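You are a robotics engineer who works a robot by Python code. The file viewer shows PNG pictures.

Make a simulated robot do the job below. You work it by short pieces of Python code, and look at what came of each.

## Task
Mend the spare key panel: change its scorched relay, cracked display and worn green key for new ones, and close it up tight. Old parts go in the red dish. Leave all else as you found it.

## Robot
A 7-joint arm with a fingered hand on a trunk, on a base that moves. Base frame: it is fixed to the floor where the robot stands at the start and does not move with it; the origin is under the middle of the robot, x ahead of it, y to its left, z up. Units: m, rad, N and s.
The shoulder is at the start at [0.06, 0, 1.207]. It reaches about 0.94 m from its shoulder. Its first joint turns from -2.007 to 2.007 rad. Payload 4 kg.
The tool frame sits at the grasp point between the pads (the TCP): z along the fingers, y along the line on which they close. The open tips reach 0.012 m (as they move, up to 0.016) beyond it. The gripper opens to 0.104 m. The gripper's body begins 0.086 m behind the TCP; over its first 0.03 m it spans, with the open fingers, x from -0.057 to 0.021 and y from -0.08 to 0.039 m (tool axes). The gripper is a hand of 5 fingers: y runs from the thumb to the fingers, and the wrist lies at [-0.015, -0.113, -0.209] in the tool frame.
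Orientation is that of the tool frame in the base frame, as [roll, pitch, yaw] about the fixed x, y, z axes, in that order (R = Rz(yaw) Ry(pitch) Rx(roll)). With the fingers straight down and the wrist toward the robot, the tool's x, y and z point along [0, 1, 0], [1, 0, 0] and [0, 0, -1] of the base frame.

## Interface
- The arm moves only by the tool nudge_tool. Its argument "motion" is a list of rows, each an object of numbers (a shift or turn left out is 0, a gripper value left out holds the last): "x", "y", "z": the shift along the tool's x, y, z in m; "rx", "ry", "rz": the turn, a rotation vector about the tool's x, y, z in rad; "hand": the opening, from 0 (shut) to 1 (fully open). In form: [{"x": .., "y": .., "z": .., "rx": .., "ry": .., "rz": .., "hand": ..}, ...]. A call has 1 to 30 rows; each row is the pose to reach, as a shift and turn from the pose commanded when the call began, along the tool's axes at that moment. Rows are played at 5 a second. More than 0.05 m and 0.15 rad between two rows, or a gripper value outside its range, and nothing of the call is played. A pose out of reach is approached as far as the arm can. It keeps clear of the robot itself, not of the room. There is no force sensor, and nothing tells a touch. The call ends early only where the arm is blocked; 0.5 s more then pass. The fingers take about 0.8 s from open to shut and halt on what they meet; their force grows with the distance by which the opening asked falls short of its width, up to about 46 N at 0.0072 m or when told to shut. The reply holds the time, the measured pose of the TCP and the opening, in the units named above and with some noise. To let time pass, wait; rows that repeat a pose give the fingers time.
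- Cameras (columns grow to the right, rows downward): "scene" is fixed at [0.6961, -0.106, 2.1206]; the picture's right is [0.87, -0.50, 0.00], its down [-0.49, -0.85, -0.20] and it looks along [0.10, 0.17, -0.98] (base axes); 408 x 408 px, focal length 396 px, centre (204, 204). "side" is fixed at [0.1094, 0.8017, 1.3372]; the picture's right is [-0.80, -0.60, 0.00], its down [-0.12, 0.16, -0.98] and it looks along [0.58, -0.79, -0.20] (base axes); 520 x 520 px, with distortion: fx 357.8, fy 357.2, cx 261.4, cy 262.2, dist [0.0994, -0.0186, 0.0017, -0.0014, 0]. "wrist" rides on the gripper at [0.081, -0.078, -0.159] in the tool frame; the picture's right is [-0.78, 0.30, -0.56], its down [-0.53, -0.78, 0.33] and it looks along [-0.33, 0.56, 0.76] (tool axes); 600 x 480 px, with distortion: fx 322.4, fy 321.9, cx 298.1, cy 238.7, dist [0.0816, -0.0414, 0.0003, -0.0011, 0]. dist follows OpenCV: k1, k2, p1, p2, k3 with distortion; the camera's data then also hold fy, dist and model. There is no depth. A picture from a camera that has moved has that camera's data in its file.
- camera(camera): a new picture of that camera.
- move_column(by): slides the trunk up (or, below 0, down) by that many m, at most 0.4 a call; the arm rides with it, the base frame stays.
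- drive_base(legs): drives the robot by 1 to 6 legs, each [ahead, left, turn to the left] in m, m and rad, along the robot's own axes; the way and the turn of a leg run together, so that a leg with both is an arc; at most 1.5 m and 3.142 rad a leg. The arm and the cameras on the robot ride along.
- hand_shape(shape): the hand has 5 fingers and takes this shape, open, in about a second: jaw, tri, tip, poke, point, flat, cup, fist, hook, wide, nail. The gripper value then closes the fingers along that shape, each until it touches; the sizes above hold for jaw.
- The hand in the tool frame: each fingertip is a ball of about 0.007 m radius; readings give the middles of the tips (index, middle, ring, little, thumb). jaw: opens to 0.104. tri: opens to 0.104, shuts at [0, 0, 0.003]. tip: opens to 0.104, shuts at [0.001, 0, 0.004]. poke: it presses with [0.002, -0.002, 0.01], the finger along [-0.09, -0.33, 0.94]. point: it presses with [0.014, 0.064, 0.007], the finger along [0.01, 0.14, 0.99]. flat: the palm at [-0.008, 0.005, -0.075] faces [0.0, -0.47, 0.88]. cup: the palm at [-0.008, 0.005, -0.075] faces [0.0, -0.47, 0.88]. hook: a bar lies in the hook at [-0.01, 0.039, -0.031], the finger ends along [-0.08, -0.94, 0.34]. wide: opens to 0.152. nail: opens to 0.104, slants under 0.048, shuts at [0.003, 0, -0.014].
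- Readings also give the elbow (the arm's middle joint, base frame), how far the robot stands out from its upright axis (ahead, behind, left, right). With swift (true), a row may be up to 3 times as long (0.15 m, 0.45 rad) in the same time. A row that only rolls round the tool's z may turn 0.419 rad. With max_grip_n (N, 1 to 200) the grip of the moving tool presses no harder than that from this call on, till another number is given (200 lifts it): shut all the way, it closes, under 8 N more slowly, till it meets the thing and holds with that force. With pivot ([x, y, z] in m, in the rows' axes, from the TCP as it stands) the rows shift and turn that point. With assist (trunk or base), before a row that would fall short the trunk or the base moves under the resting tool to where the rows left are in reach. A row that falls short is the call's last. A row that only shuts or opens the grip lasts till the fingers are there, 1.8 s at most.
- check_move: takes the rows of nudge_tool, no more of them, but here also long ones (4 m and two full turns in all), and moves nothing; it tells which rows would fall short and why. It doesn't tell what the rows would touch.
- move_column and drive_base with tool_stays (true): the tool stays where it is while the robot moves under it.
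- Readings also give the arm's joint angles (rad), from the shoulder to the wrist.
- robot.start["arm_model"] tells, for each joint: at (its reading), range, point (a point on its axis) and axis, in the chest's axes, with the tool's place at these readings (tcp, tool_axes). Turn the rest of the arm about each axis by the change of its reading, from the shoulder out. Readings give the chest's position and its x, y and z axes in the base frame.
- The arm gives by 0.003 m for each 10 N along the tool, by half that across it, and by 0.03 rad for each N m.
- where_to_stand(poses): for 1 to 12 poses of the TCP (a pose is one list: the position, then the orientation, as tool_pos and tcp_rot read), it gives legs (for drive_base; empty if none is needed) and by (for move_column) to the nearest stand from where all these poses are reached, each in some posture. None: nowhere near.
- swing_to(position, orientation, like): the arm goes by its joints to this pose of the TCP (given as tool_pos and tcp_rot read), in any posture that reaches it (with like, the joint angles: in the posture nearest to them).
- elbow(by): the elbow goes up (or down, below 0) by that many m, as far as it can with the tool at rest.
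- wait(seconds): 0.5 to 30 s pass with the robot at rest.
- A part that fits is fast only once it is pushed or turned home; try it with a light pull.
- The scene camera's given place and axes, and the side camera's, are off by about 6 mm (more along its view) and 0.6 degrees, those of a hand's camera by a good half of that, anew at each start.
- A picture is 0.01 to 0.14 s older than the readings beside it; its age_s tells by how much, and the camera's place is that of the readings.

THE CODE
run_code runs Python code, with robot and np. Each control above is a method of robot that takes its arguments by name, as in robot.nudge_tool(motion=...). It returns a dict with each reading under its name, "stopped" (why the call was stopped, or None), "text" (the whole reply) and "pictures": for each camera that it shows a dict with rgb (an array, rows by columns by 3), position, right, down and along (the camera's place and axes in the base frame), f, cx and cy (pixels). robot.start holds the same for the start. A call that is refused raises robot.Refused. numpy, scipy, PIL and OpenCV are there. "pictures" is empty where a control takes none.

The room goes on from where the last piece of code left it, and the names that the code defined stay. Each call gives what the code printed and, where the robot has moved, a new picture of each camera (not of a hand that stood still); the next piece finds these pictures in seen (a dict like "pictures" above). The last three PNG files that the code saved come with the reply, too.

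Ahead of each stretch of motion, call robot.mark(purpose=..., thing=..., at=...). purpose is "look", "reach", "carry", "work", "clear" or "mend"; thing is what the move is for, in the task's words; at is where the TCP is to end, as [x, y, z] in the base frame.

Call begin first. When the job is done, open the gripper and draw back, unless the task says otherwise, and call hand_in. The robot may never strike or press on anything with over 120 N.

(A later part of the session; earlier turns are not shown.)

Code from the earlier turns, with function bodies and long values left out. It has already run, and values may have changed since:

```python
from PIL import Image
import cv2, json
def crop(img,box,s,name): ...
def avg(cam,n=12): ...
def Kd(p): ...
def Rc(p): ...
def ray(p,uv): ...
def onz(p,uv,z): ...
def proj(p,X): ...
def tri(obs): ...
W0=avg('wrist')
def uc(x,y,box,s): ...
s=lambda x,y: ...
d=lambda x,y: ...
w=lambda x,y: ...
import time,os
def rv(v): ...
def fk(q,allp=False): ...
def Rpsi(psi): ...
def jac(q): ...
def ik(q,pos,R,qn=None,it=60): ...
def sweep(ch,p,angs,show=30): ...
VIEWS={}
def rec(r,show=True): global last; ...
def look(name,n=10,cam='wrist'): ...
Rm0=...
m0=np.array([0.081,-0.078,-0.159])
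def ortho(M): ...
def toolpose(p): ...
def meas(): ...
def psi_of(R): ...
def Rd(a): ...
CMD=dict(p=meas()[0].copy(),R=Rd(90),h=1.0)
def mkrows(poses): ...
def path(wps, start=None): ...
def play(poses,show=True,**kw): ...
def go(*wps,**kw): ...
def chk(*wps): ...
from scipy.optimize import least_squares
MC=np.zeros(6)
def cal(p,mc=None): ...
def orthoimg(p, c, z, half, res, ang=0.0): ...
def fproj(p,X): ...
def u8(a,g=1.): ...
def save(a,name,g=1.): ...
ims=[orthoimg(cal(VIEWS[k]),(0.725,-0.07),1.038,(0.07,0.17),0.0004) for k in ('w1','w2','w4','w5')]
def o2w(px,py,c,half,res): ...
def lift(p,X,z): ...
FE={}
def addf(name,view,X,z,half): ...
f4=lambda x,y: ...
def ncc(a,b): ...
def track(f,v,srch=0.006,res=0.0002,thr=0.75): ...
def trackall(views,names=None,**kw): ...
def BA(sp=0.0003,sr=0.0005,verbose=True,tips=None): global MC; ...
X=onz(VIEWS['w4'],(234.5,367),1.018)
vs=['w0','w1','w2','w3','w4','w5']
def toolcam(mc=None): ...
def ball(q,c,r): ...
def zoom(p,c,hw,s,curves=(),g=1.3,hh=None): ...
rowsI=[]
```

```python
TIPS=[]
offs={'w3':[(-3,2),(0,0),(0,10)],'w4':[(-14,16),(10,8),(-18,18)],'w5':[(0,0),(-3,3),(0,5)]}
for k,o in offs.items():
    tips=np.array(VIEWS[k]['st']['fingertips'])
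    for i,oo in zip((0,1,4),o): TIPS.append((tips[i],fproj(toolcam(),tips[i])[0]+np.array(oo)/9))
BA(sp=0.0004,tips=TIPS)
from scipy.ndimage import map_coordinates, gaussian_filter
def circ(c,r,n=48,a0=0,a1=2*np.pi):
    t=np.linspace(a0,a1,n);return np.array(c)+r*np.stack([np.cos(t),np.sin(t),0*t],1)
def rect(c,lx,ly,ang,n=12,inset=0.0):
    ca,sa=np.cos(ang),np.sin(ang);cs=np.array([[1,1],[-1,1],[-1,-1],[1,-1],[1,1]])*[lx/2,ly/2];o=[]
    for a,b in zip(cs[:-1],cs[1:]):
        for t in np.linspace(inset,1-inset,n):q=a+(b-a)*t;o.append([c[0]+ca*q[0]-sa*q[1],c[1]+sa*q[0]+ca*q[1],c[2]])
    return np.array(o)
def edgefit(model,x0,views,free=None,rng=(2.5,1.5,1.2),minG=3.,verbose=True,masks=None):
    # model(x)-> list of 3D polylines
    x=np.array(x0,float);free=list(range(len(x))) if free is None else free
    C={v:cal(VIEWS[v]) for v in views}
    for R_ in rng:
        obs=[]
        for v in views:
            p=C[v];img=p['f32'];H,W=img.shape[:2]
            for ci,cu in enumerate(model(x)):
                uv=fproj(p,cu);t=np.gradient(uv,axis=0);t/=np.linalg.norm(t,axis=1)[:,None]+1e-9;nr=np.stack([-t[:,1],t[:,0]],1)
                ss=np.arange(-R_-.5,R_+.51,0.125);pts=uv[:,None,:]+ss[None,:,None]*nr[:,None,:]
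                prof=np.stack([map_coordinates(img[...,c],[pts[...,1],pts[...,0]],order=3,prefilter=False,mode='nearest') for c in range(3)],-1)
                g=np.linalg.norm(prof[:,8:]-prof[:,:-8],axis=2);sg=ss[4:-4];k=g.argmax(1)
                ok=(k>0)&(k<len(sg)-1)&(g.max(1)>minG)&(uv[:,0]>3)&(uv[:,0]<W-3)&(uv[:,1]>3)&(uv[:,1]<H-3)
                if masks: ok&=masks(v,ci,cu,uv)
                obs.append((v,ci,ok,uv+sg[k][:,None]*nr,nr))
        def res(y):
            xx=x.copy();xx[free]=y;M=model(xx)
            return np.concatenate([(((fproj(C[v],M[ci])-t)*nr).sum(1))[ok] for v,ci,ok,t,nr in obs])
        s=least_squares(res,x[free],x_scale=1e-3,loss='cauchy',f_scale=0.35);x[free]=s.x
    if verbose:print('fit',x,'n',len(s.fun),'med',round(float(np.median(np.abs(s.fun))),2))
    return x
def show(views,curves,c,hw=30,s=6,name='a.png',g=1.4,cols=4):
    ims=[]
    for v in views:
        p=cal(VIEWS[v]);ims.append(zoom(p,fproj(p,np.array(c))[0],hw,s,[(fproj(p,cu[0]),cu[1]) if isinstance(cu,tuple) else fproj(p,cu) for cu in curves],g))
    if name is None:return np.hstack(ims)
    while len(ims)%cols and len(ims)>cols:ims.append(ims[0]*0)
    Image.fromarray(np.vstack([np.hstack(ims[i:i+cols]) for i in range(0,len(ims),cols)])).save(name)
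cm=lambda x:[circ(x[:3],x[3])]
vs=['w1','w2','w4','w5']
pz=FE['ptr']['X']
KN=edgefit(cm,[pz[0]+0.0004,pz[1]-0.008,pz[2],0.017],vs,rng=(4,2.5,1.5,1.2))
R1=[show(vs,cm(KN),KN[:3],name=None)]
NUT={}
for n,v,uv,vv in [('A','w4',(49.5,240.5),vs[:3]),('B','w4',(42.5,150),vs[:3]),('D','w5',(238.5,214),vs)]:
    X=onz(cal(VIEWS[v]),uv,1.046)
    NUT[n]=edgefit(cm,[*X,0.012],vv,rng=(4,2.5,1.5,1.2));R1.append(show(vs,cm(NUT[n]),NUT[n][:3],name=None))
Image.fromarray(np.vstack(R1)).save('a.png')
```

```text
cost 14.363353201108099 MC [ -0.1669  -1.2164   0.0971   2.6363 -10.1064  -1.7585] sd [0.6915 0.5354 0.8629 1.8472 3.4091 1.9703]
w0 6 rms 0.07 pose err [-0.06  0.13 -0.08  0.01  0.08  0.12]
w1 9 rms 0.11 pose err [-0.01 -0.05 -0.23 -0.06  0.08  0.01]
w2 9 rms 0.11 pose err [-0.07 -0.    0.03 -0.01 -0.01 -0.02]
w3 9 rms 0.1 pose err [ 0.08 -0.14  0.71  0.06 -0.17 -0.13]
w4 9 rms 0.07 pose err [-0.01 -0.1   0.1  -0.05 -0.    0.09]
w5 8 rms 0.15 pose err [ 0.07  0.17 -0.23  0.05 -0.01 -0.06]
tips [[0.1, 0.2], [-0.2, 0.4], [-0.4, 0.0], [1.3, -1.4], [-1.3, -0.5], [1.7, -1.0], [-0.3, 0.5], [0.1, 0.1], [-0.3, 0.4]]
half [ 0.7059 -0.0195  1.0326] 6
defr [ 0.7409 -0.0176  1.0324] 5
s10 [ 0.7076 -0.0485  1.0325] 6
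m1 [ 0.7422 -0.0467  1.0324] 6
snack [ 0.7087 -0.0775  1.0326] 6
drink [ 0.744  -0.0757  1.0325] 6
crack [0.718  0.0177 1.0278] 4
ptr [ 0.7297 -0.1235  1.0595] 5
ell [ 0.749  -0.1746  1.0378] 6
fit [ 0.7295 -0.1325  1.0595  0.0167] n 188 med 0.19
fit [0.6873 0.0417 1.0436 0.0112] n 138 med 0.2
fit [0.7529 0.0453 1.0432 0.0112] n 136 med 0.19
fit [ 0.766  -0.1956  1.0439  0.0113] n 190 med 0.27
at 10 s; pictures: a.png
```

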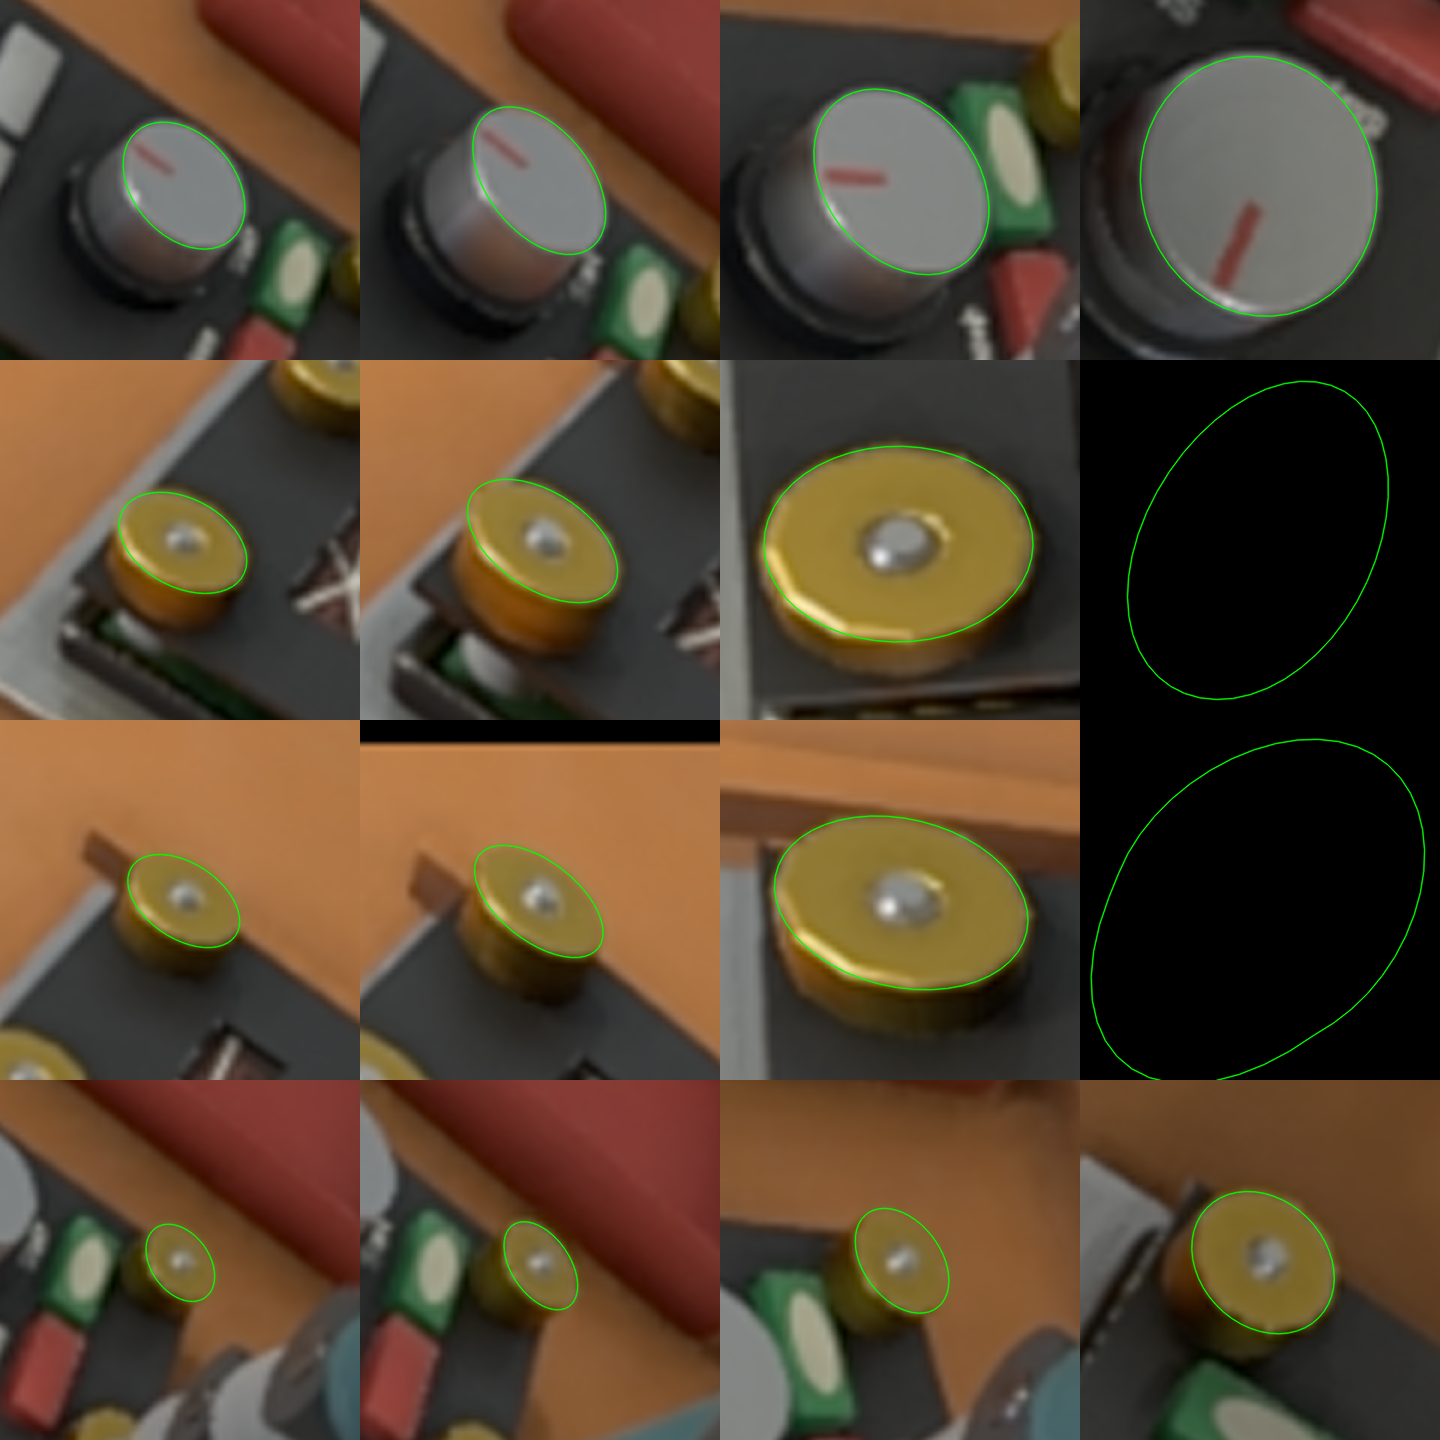

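```python
def box(c,lx,ly,ang,z0):
    t=rect(c,lx,ly,ang,n=2);b=t.copy();b[:,2]=z0
    return [t,(b,(255,255,0))]+[(np.array([t[i],b[i]]),(255,255,0)) for i in(0,2,4,6)]
X,e=tri([(cal(VIEWS['w4']),(234.5,367)),(cal(VIEWS['w5']),(329.5,430)),(cal(VIEWS['w2']),(205.5,227.5))]);print(X,e)
rm=lambda x:[rect(x[:3],x[3],x[4],x[5],inset=0.15)[i*12:(i+1)*12] for i in range(4)]
REL=edgefit(rm,[*X,0.03,0.016,np.radians(-30)],['w1','w2','w4','w5'],rng=(4,2.5,1.5,1.2));print(np.degrees(REL[5]))
a=show(vs,box(REL[:3],*REL[3:],1.003),REL[:3],name=None,hw=25,s=7)
b=show(vs,[],REL[:3],name=None,hw=25,s=7)
Image.fromarray(np.vstack([a,b])).save('a.png')
# tray height by its mottling
for c in [(0.585,0.02),(0.60,-0.15),(0.83,-0.02),(0.59,0.09)]:
  for va,vb in [('w2','w4'),('w1','w4'),('w4','w5')]:
    sc=[]
    zs=np.arange(0.99,1.016,0.001)
    for z in zs:
        I=[]
        for v in(va,vb):
            im=np.log(orthoimg(cal(VIEWS[v]),c,z,0.022,0.0005)[...,2].clip(1,255)+5);I.append(cv2.GaussianBlur(im,(0,0),2.5)-cv2.GaussianBlur(im,(0,0),10))
        sc.append(np.corrcoef(I[0].ravel(),I[1].ravel())[0,1])
    print(c,va,vb,zs[np.nanargmax(sc)] if np.isfinite(sc).any() else None,np.round(np.nanmax(sc),2))
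Xr,e=tri([(cal(VIEWS['w4']),(157,313)),(cal(VIEWS['w2']),(181,154))]);print(Xr,e)
show(vs,[],Xr,hw=20,s=9,name='b.png')
```

```text
[ 0.5779 -0.0867  1.0058] [array([-0.7,  0.3]), array([ 0.2, -0.3]), array([0.4, 0. ])]
fit [ 0.5777 -0.0863  1.0083  0.0278  0.0159 -0.5827] n 192 med 0.08
-33.38905461706465
(0.585, 0.02) w2 w4 0.995 0.87
(0.585, 0.02) w1 w4 0.995 0.9
numpy/lib/_function_base_impl.py:3065: RuntimeWarning: invalid value encountered in divide
  c /= stddev[:, None]
numpy/lib/_function_base_impl.py:3066: RuntimeWarning: invalid value encountered in divide
  c /= stddev[None, :]
code16:20: RuntimeWarning: All-NaN axis encountered
  print(c,va,vb,zs[np.nanargmax(sc)] if np.isfinite(sc).any() else None,np.round(np.nanmax(sc),2))
(0.585, 0.02) w4 w5 None nan
(0.6, -0.15) w2 w4 1.002 0.45
(0.6, -0.15) w1 w4 1.005 0.39
(0.6, -0.15) w4 w5 1.0150000000000001 0.45
(0.83, -0.02) w2 w4 1.005 0.33
(0.83, -0.02) w1 w4 1.002 0.77
(0.83, -0.02) w4 w5 0.998 -0.12
(0.59, 0.09) w2 w4 None nan
(0.59, 0.09) w1 w4 None nan
(0.59, 0.09) w4 w5 None nan
[ 0.6346 -0.0261  1.009 ] [array([ 0.2, -0.1]), array([-0.2, -0. ])]
at 10 s; pictures: a.png, b.png
```

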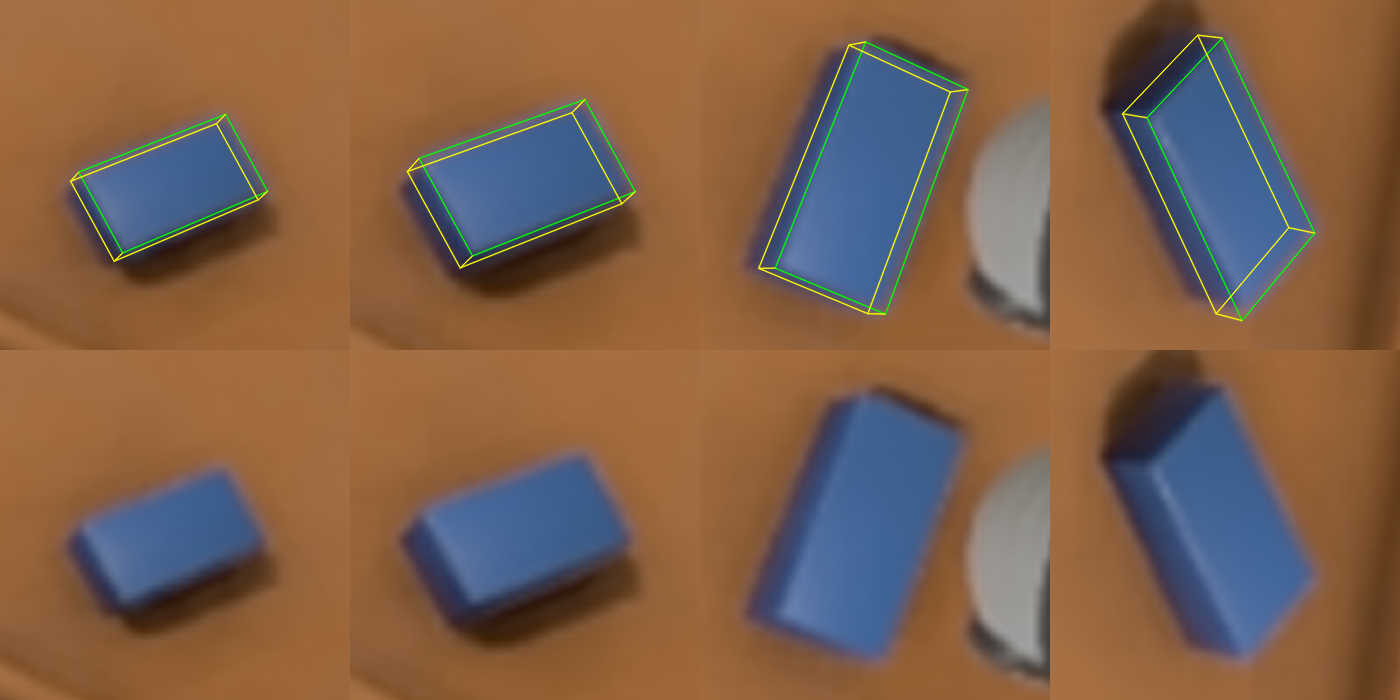

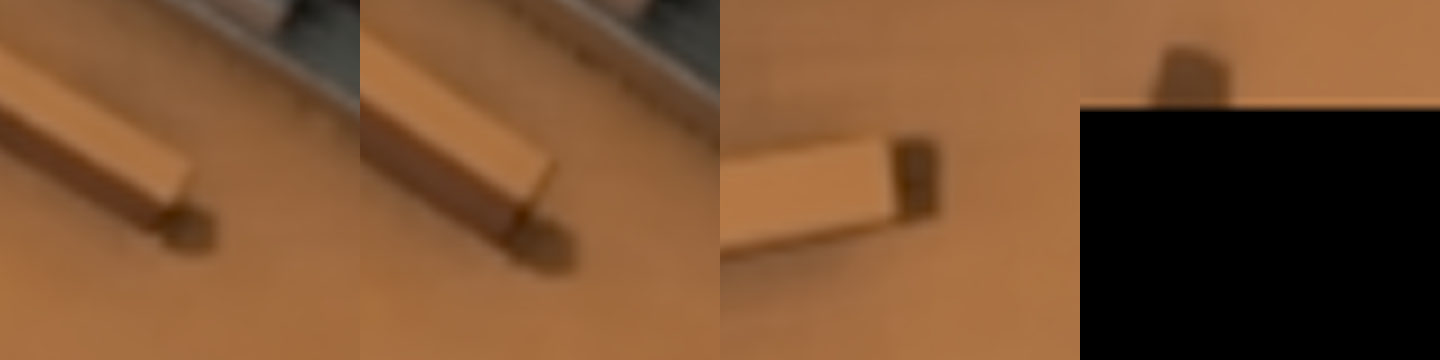

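```python
def zc(v,c,hw,s,x,y):
    p=cal(VIEWS[v]);cc=fproj(p,np.array(c))[0];x0,y0=int(round(cc[0]))-hw,int(round(cc[1]))-hw
    return p,np.array([x0+(x+.5)/s-.5,y0+(y+.5)/s-.5])
print('shadow corner',tri([zc('w1',Xr,20,9,217,237),zc('w2',Xr,20,9,577-360,258),zc('w4',Xr,20,9,940-720,178)]))
print('shadow corner',tri([zc('w4',Xr,20,9,938-720,140),zc('w5',Xr,20,9,1168-1080,45)]))
c=REL[:3]
print('relay foot',tri([zc('w1',c,25,7,66,545-350),zc('w2',c,25,7,400-350,540-350),zc('w4',c,25,7,745-700,612-350)]))
for z0 in (0.996,0.998,1.0):
    Image.fromarray(show(vs,box(REL[:3],*REL[3:],z0),REL[:3],name=None,hw=25,s=7)).save('z%d.png'%round(z0*1000))
Image.fromarray(np.vstack([np.array(Image.open('z%d.png'%z)) for z in(996,998,1000)])).save('a.png')
for z in(996,998,1000):os.remove('z%d.png'%z)
```

```text
shadow corner (array([ 0.6365, -0.0325,  0.998 ]), [array([-0.3,  0.2]), array([-0.6, -0.3]), array([ 0.9, -0.7])])
shadow corner (array([ 0.64  , -0.0322,  0.9956]), [array([-0.3, -0. ]), array([ 0.2, -0.3])])
relay foot (array([ 0.5708, -0.0731,  0.9958]), [array([ 0.1, -0.1]), array([-0. ,  0.1]), array([-0. ,  0.1])])
at 10 s; pictures: a.png
```

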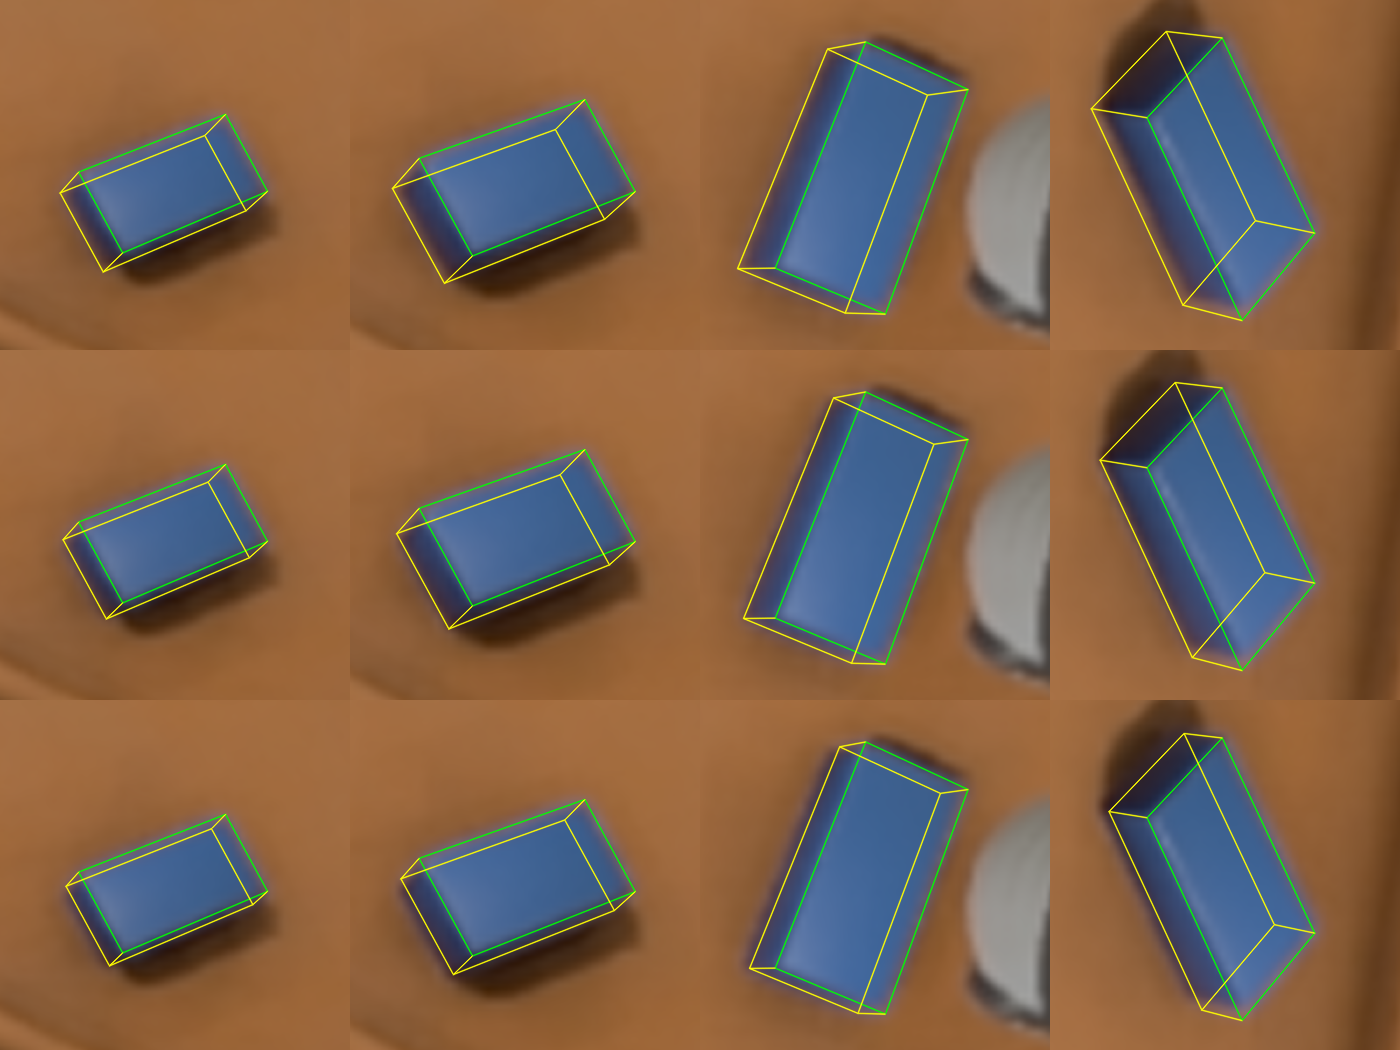

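```python
ZT=0.997;ZP=1.0325;ANG=3.1
NUT['C']=NUT['A']+NUT['D']-NUT['B']
robot.mark(purpose='reach',thing='knob of the key panel',at=[KN[0],KN[1],1.052])
off=np.array([0.0005,0.0015,0])
go((np.r_[KN[:2],1.085]+off,3,0.52,0.025),(np.r_[KN[:2],1.052]+off,3,0.50,0.012))
look('k0');print(last['fingertips'])
def tipview(v,extra=(),hw=70,s=6,name='a.png',c=None):
    p=cal(VIEWS[v]);q=toolcam();tips=np.array(p['st']['fingertips'])
    cur=[(ball(q,tips[i],0.007),(0,255,255)) for i in (0,1,4)]+[(fproj(p,cu[0]),cu[1]) if isinstance(cu,tuple) else fproj(p,cu) for cu in extra]
    im=zoom(p,fproj(q,np.array([0,0,0.005]))[0] if c is None else c,hw,s,cur,1.4)
    if name:Image.fromarray(im).save(name)
    return im
tipview('k0',cm(KN),hw=80)
```

```text
t 11.2 cmd [ 0.73  -0.131  1.052] 3.0 | err mm [-1.7  0.1 -0.1] mrad [-3.2  3.7 -1.6] | read-meas [ 0.7  1.9 -0.4] gap 0.0514 q [0.932, 0.517, 0.864, 1.731, -1.134, 1.213, 1.883] stop None
[[0.0075, 0.0325, 0.0033], [-0.0084, 0.0329, 0.004], [-0.0251, -0.007, -0.0546], [-0.0364, -0.008, -0.0614], [-0.0003, -0.0333, 0.0036]]
at 11 s; pictures: scene, wrist, side, a.png
```

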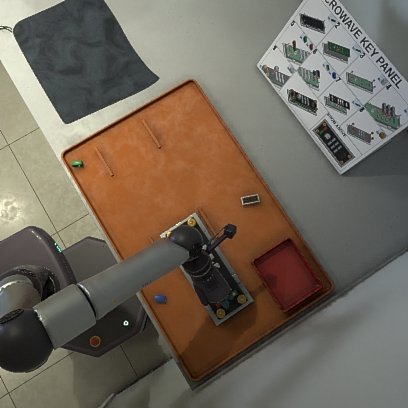

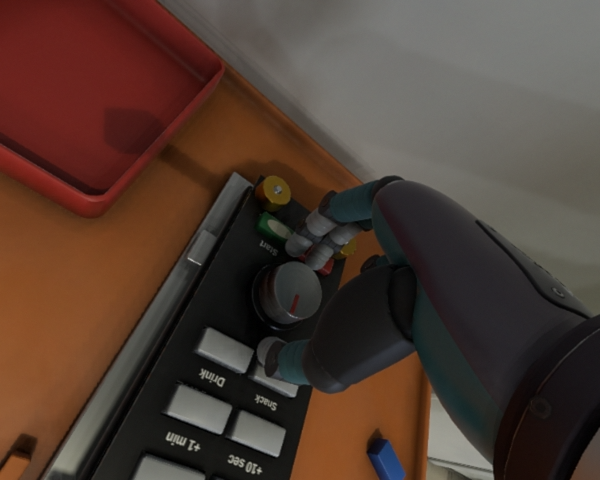

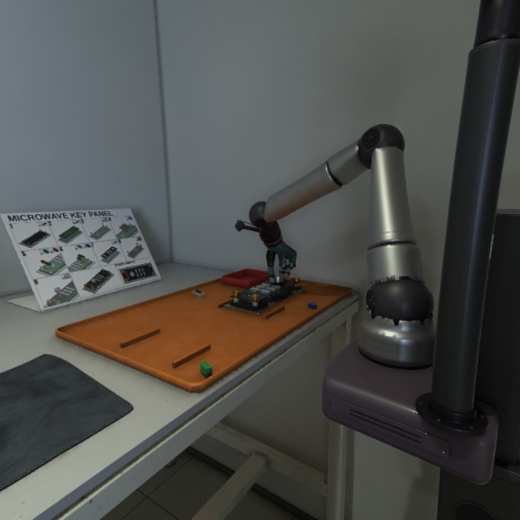

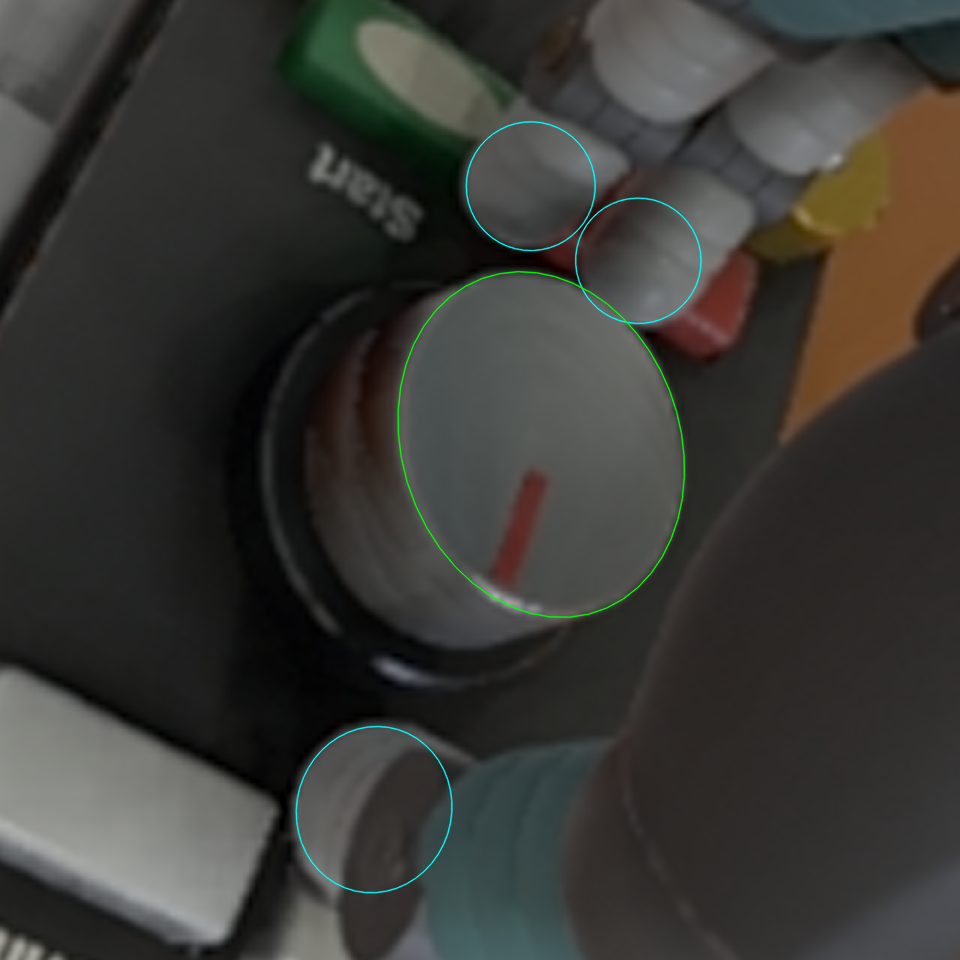

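```python
trackall(['k0'],srch=0.003);BA(sp=0.0004,tips=TIPS)
mp,_=meas();tgt=np.r_[KN[0],KN[1]-0.0006,1.052]
p1=CMD['p']+(tgt-mp)*[1,1,0]
go((p1,None,0.42),(None,None,0.0),max_grip_n=25)
print(last['fingertips']);look('k1')
robot.mark(purpose='work',thing='knob of the key panel',at=[KN[0],KN[1],1.09])
go((p1+[0,0,0.012],None,None,0.003),(p1+[0,0,0.036],None,None,0.008))
print(last['fingertips']);look('k2')
Image.fromarray(np.hstack([tipview('k1',cm(KN),hw=80,s=4,name=None),tipview('k2',cm(KN),hw=80,s=4,name=None)])).save('a.png')
D1=avg('side');crop(D1['rgb'],(220,230,330,320),9,'b.png')
```

```text
cost 21.78026206609076 MC [-0.5004 -1.12    0.2138  2.4521 -8.764  -1.4567] sd [0.6623 0.5089 0.8015 1.5293 3.1215 1.866 ]
k0 5 rms 0.22 pose err [-0.11 -0.   -0.15 -0.05 -0.   -0.17]
w0 6 rms 0.09 pose err [-0.12  0.11 -0.13  0.01  0.14  0.1 ]
w1 9 rms 0.11 pose err [ 0.   -0.13 -0.21 -0.1   0.07 -0.01]
w2 9 rms 0.11 pose err [-0.03  0.02  0.06  0.01 -0.02 -0.02]
w3 9 rms 0.1 pose err [ 0.11 -0.11  0.76  0.06 -0.18 -0.13]
w4 9 rms 0.14 pose err [ 0.05 -0.11  0.05 -0.04  0.    0.14]
w5 8 rms 0.3 pose err [ 0.09  0.24 -0.01  0.07 -0.01  0.08]
tips [[0.0, 0.0], [-0.2, 0.3], [-0.5, 0.2], [1.2, -1.5], [-1.4, -0.6], [1.6, -0.9], [-0.3, 0.4], [0.1, 0.0], [-0.4, 0.4]]
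half [ 0.706  -0.0195  1.0327] 6
defr [ 0.7409 -0.0177  1.0325] 5
s10 [ 0.7077 -0.0485  1.0326] 7
m1 [ 0.7422 -0.0467  1.0326] 7
snack [ 0.7087 -0.0775  1.0326] 7
drink [ 0.7439 -0.0758  1.0327] 7
crack [0.718  0.0176 1.0281] 4
ptr [ 0.7297 -0.1235  1.0596] 5
ell [ 0.7498 -0.1749  1.0371] 7
t 13.2 cmd [ 0.7312 -0.1333  1.052 ] 3.0 | err mm [-1.   1.  -0.1] mrad [-5.5  2.6 -2.1] | read-meas [-0.1  1.7 -0.8] gap 0.0275 q [0.929, 0.522, 0.859, 1.721, -1.138, 1.215, 1.88] stop None
[[0.0097, 0.0152, 0.0033], [-0.0094, 0.0173, 0.0032], [-0.024, -0.0063, -0.0593], [-0.0359, -0.0073, -0.0646], [0.0031, -0.0197, 0.0022]]
t 15.3 cmd [ 0.7312 -0.1333  1.088 ] 3.0 | err mm [ 0.  -1.1 -0.7] mrad [-5.2  3.6 -3.2] | read-meas [-1.6  2.5 -0.7] gap 0.0176 q [0.963, 0.475, 0.902, 1.676, -1.082, 1.262, 1.798] stop None
[[0.0091, 0.0128, 0.0041], [-0.0091, 0.0151, 0.0034], [-0.0252, -0.0054, -0.0645], [-0.0367, -0.0063, -0.0697], [0.003, -0.0172, 0.0023]]
at 15 s; pictures: scene, wrist, side, a.png, b.png
```

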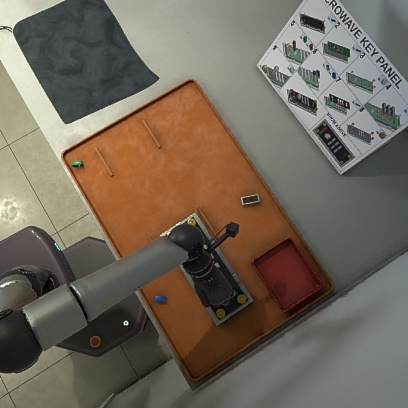

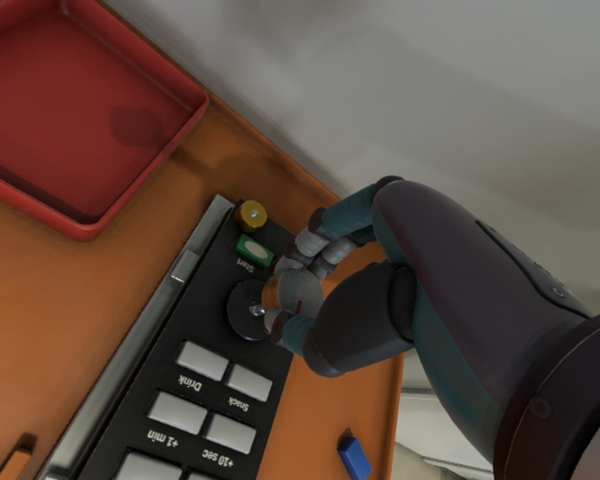

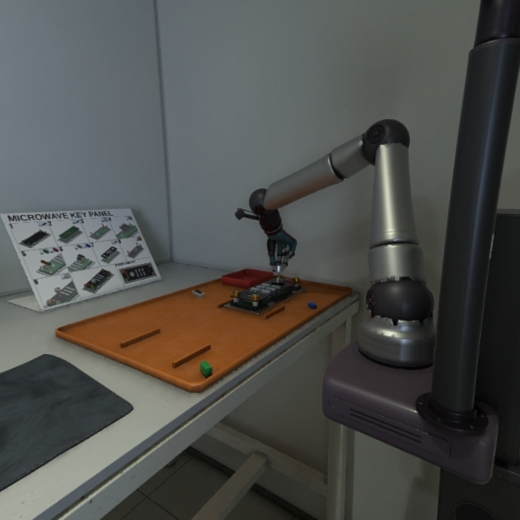

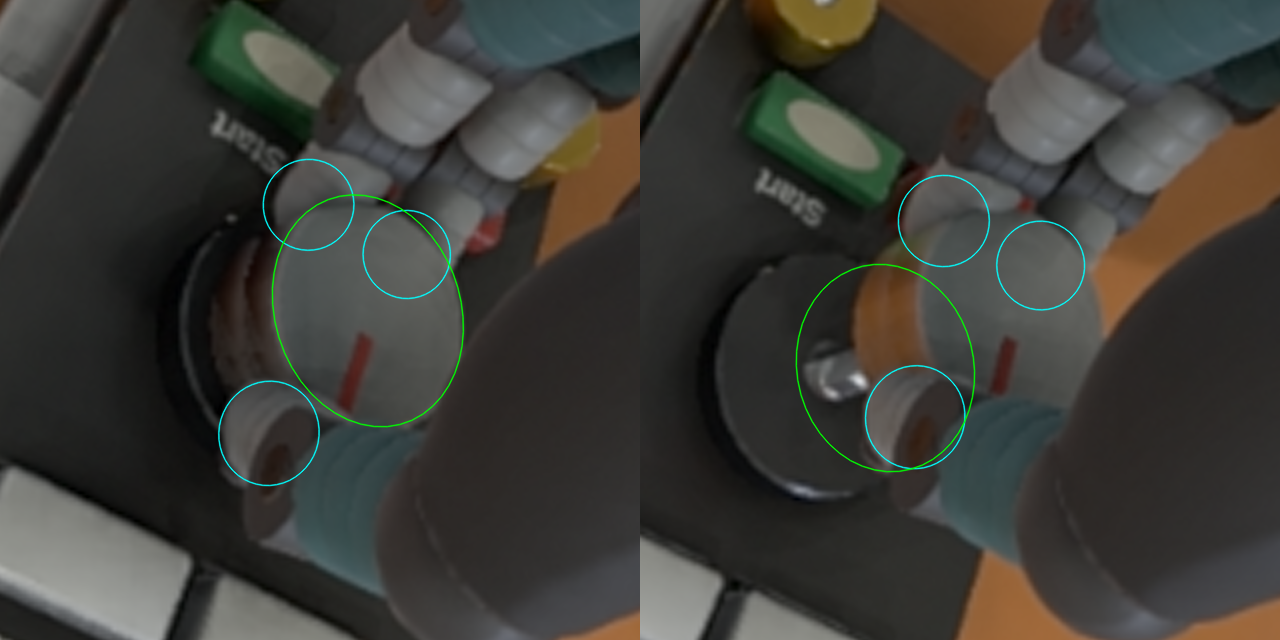

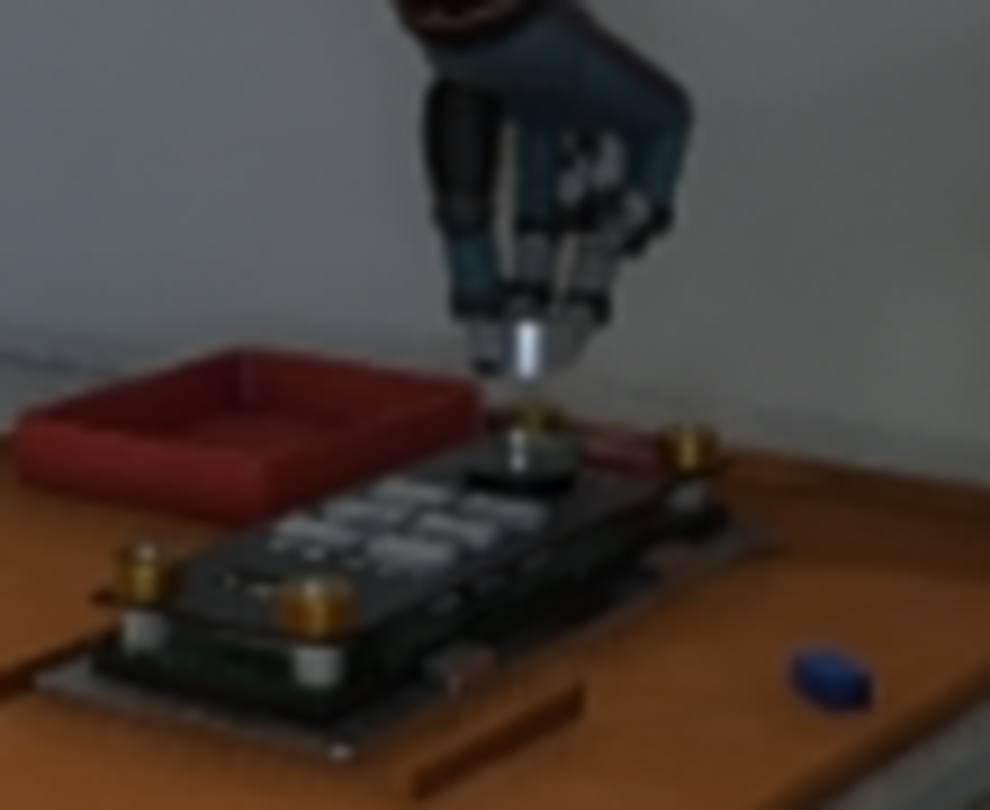

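```python
BOSS=edgefit(cm,[KN[0],KN[1],1.038,0.021],['k2'],free=[2,3],rng=(4,2.5,1.5))
robot.mark(purpose='carry',thing='knob of the key panel',at=[0.615,-0.17,1.012])
go(([0.66,-0.155,1.085],None,None,0.035),([0.625,-0.167,1.065],None,None,0.03),([0.615,-0.17,1.03],None,None,0.018),max_grip_n=8)
print(last['fingertips']);look('k3')
Image.fromarray(np.hstack([tipview('k2',cm(BOSS),hw=60,s=6,name=None),tipview('k3',[],hw=60,s=6,name=None)])).save('a.png')
D1=avg('side');crop(D1['rgb'],(260,245,370,335),9,'b.png')
```

```text
fit [ 0.7295 -0.1325  1.0392  0.0219] n 20 med 0.5
t 17.4 cmd [ 0.615 -0.17   1.03 ] 3.0 | err mm [-1.2 -0.9 -0.1] mrad [-4.3  5.1 -2.8] | read-meas [-0.7  1.7 -0.4] gap 0.0186 q [1.262, 0.283, 0.881, 2.063, -1.105, 0.906, 1.817] stop None
[[0.0091, 0.0128, 0.0041], [-0.0091, 0.0151, 0.0034], [-0.0241, -0.004, -0.0646], [-0.0367, -0.0063, -0.0697], [0.0037, -0.0194, 0.0028]]
at 17 s; pictures: scene, wrist, side, a.png, b.png
```

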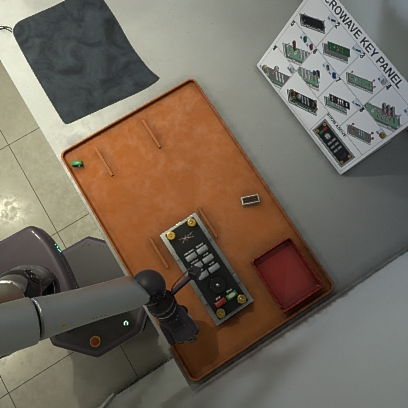

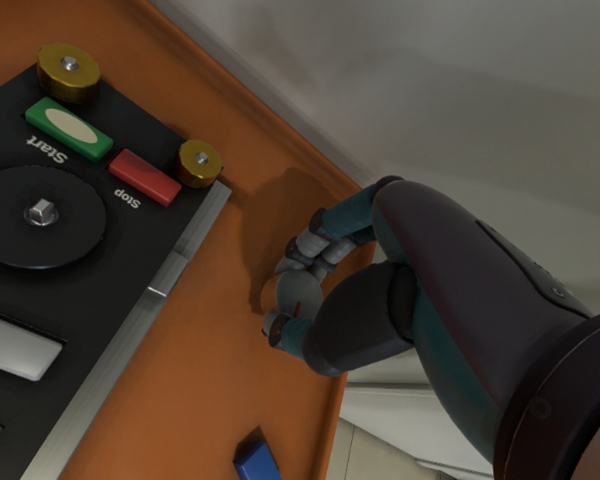

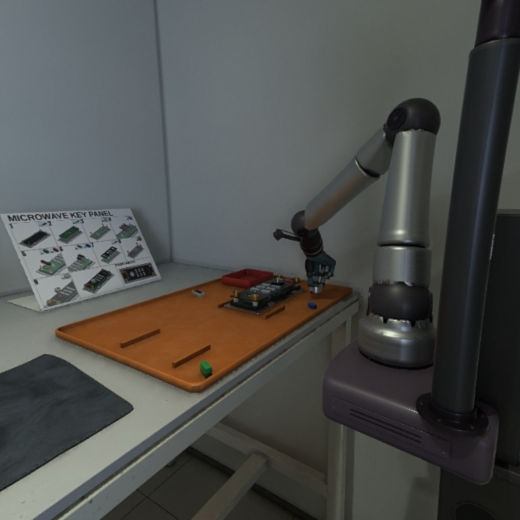

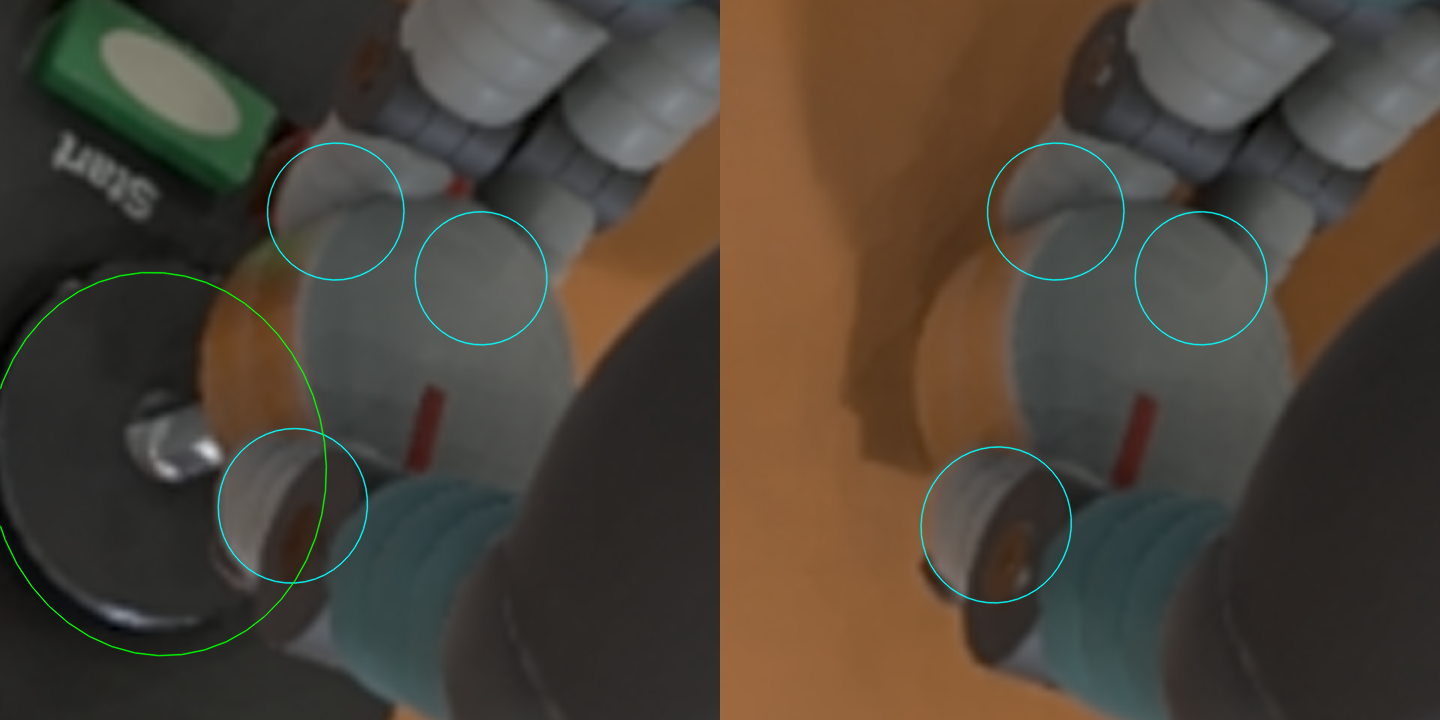

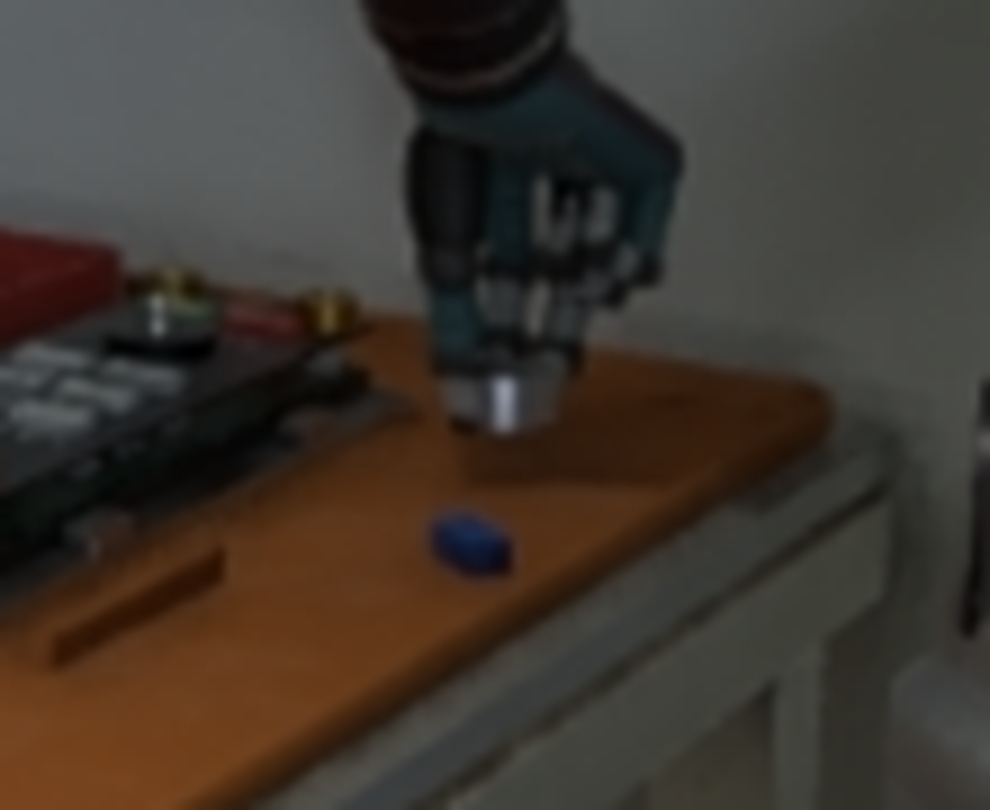

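```python
trackall(['k2','k3'],srch=0.003,names=['snack','drink','m1','s10','ell']);BA(sp=0.0004,tips=TIPS)
BOSS=edgefit(cm,[KN[0],KN[1],1.039,0.021],['k2','k3'],rng=(4,2.5,1.5))
NUT['C']=edgefit(cm,NUT['C'],['k3','w0','w1'],rng=(3,1.5,1.2))
NUT['D']=edgefit(cm,NUT['D'],['k3','k2','k0','w5','w4','w2'],rng=(3,1.5,1.2))
mp,mR=meas()
kin=edgefit(cm,[*(mp+[0,0,0.0075]),0.0167],['k3'],free=[0,1,2],rng=(4,2.5,1.5));print(mR.T@(kin[:3]-mp))
a=tipview('k3',cm(kin)+[(circ(kin[:3]-[0,0,0.02],0.017),(255,255,0))],hw=60,s=6,name=None)
b=show(['k3'],cm(BOSS),BOSS[:3]-[0.005,0,0],hw=72,s=5,name=None,g=1.8)
Image.fromarray(np.hstack([a,b])).save('a.png')
show(['k3','k2'],[],BOSS[:3]+[0,0,0.004],hw=25,s=14,name='b.png',g=1.6)
```

```text
cost 39.67835147744991 MC [-0.0053 -1.1659 -0.4559  3.6751 -9.194  -0.6747] sd [0.6117 0.4595 0.7684 1.3031 2.3134 1.618 ]
k0 5 rms 0.75 pose err [ 0.07 -0.21 -0.4  -0.07 -0.01 -0.22]
k2 5 rms 0.42 pose err [-1.51  0.95  0.31  0.09  0.05  0.25]
k3 1 rms 0.04 pose err [ 0.84  0.05  0.11 -0.   -0.02  0.01]
w0 6 rms 0.06 pose err [-0.1   0.17 -0.08  0.02  0.1   0.15]
w1 9 rms 0.1 pose err [ 0.03 -0.12 -0.15 -0.07  0.05 -0.03]
w2 9 rms 0.11 pose err [-0.13  0.    0.01 -0.01  0.01 -0.02]
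w3 9 rms 0.11 pose err [ 0.04 -0.14  0.67  0.06 -0.16 -0.13]
w4 9 rms 0.08 pose err [-0.02 -0.13  0.06 -0.05  0.01  0.08]
w5 8 rms 0.16 pose err [ 0.12 -0.02 -0.34  0.01 -0.02 -0.08]
tips [[0.0, 0.3], [-0.3, 0.4], [-0.2, -0.3], [1.3, -1.3], [-1.4, -0.4], [1.8, -1.2], [-0.3, 0.6], [0.1, 0.2], [-0.2, 0.2]]
half [ 0.7061 -0.0193  1.0323] 6
defr [ 0.7412 -0.0175  1.0321] 5
s10 [ 0.7078 -0.0484  1.0323] 8
m1 [ 0.7424 -0.0466  1.0322] 8
snack [ 0.7089 -0.0775  1.0323] 8
drink [ 0.7442 -0.0758  1.0323] 8
crack [0.7183 0.0179 1.0276] 4
ptr [ 0.7299 -0.1236  1.0593] 5
ell [ 0.7491 -0.1748  1.0374] 9
fit [ 0.7307 -0.1343  1.0386  0.0211] n 71 med 0.32
fit [ 0.7    -0.1993  1.0439  0.0113] n 124 med 0.19
fit [ 0.7659 -0.1965  1.043   0.0113] n 254 med 0.31
fit [ 0.6104 -0.1713  1.034   0.0167] n 36 med 0.22
[-0.0035  0.0002 -0.0042]
at 17 s; pictures: a.png, b.png
```

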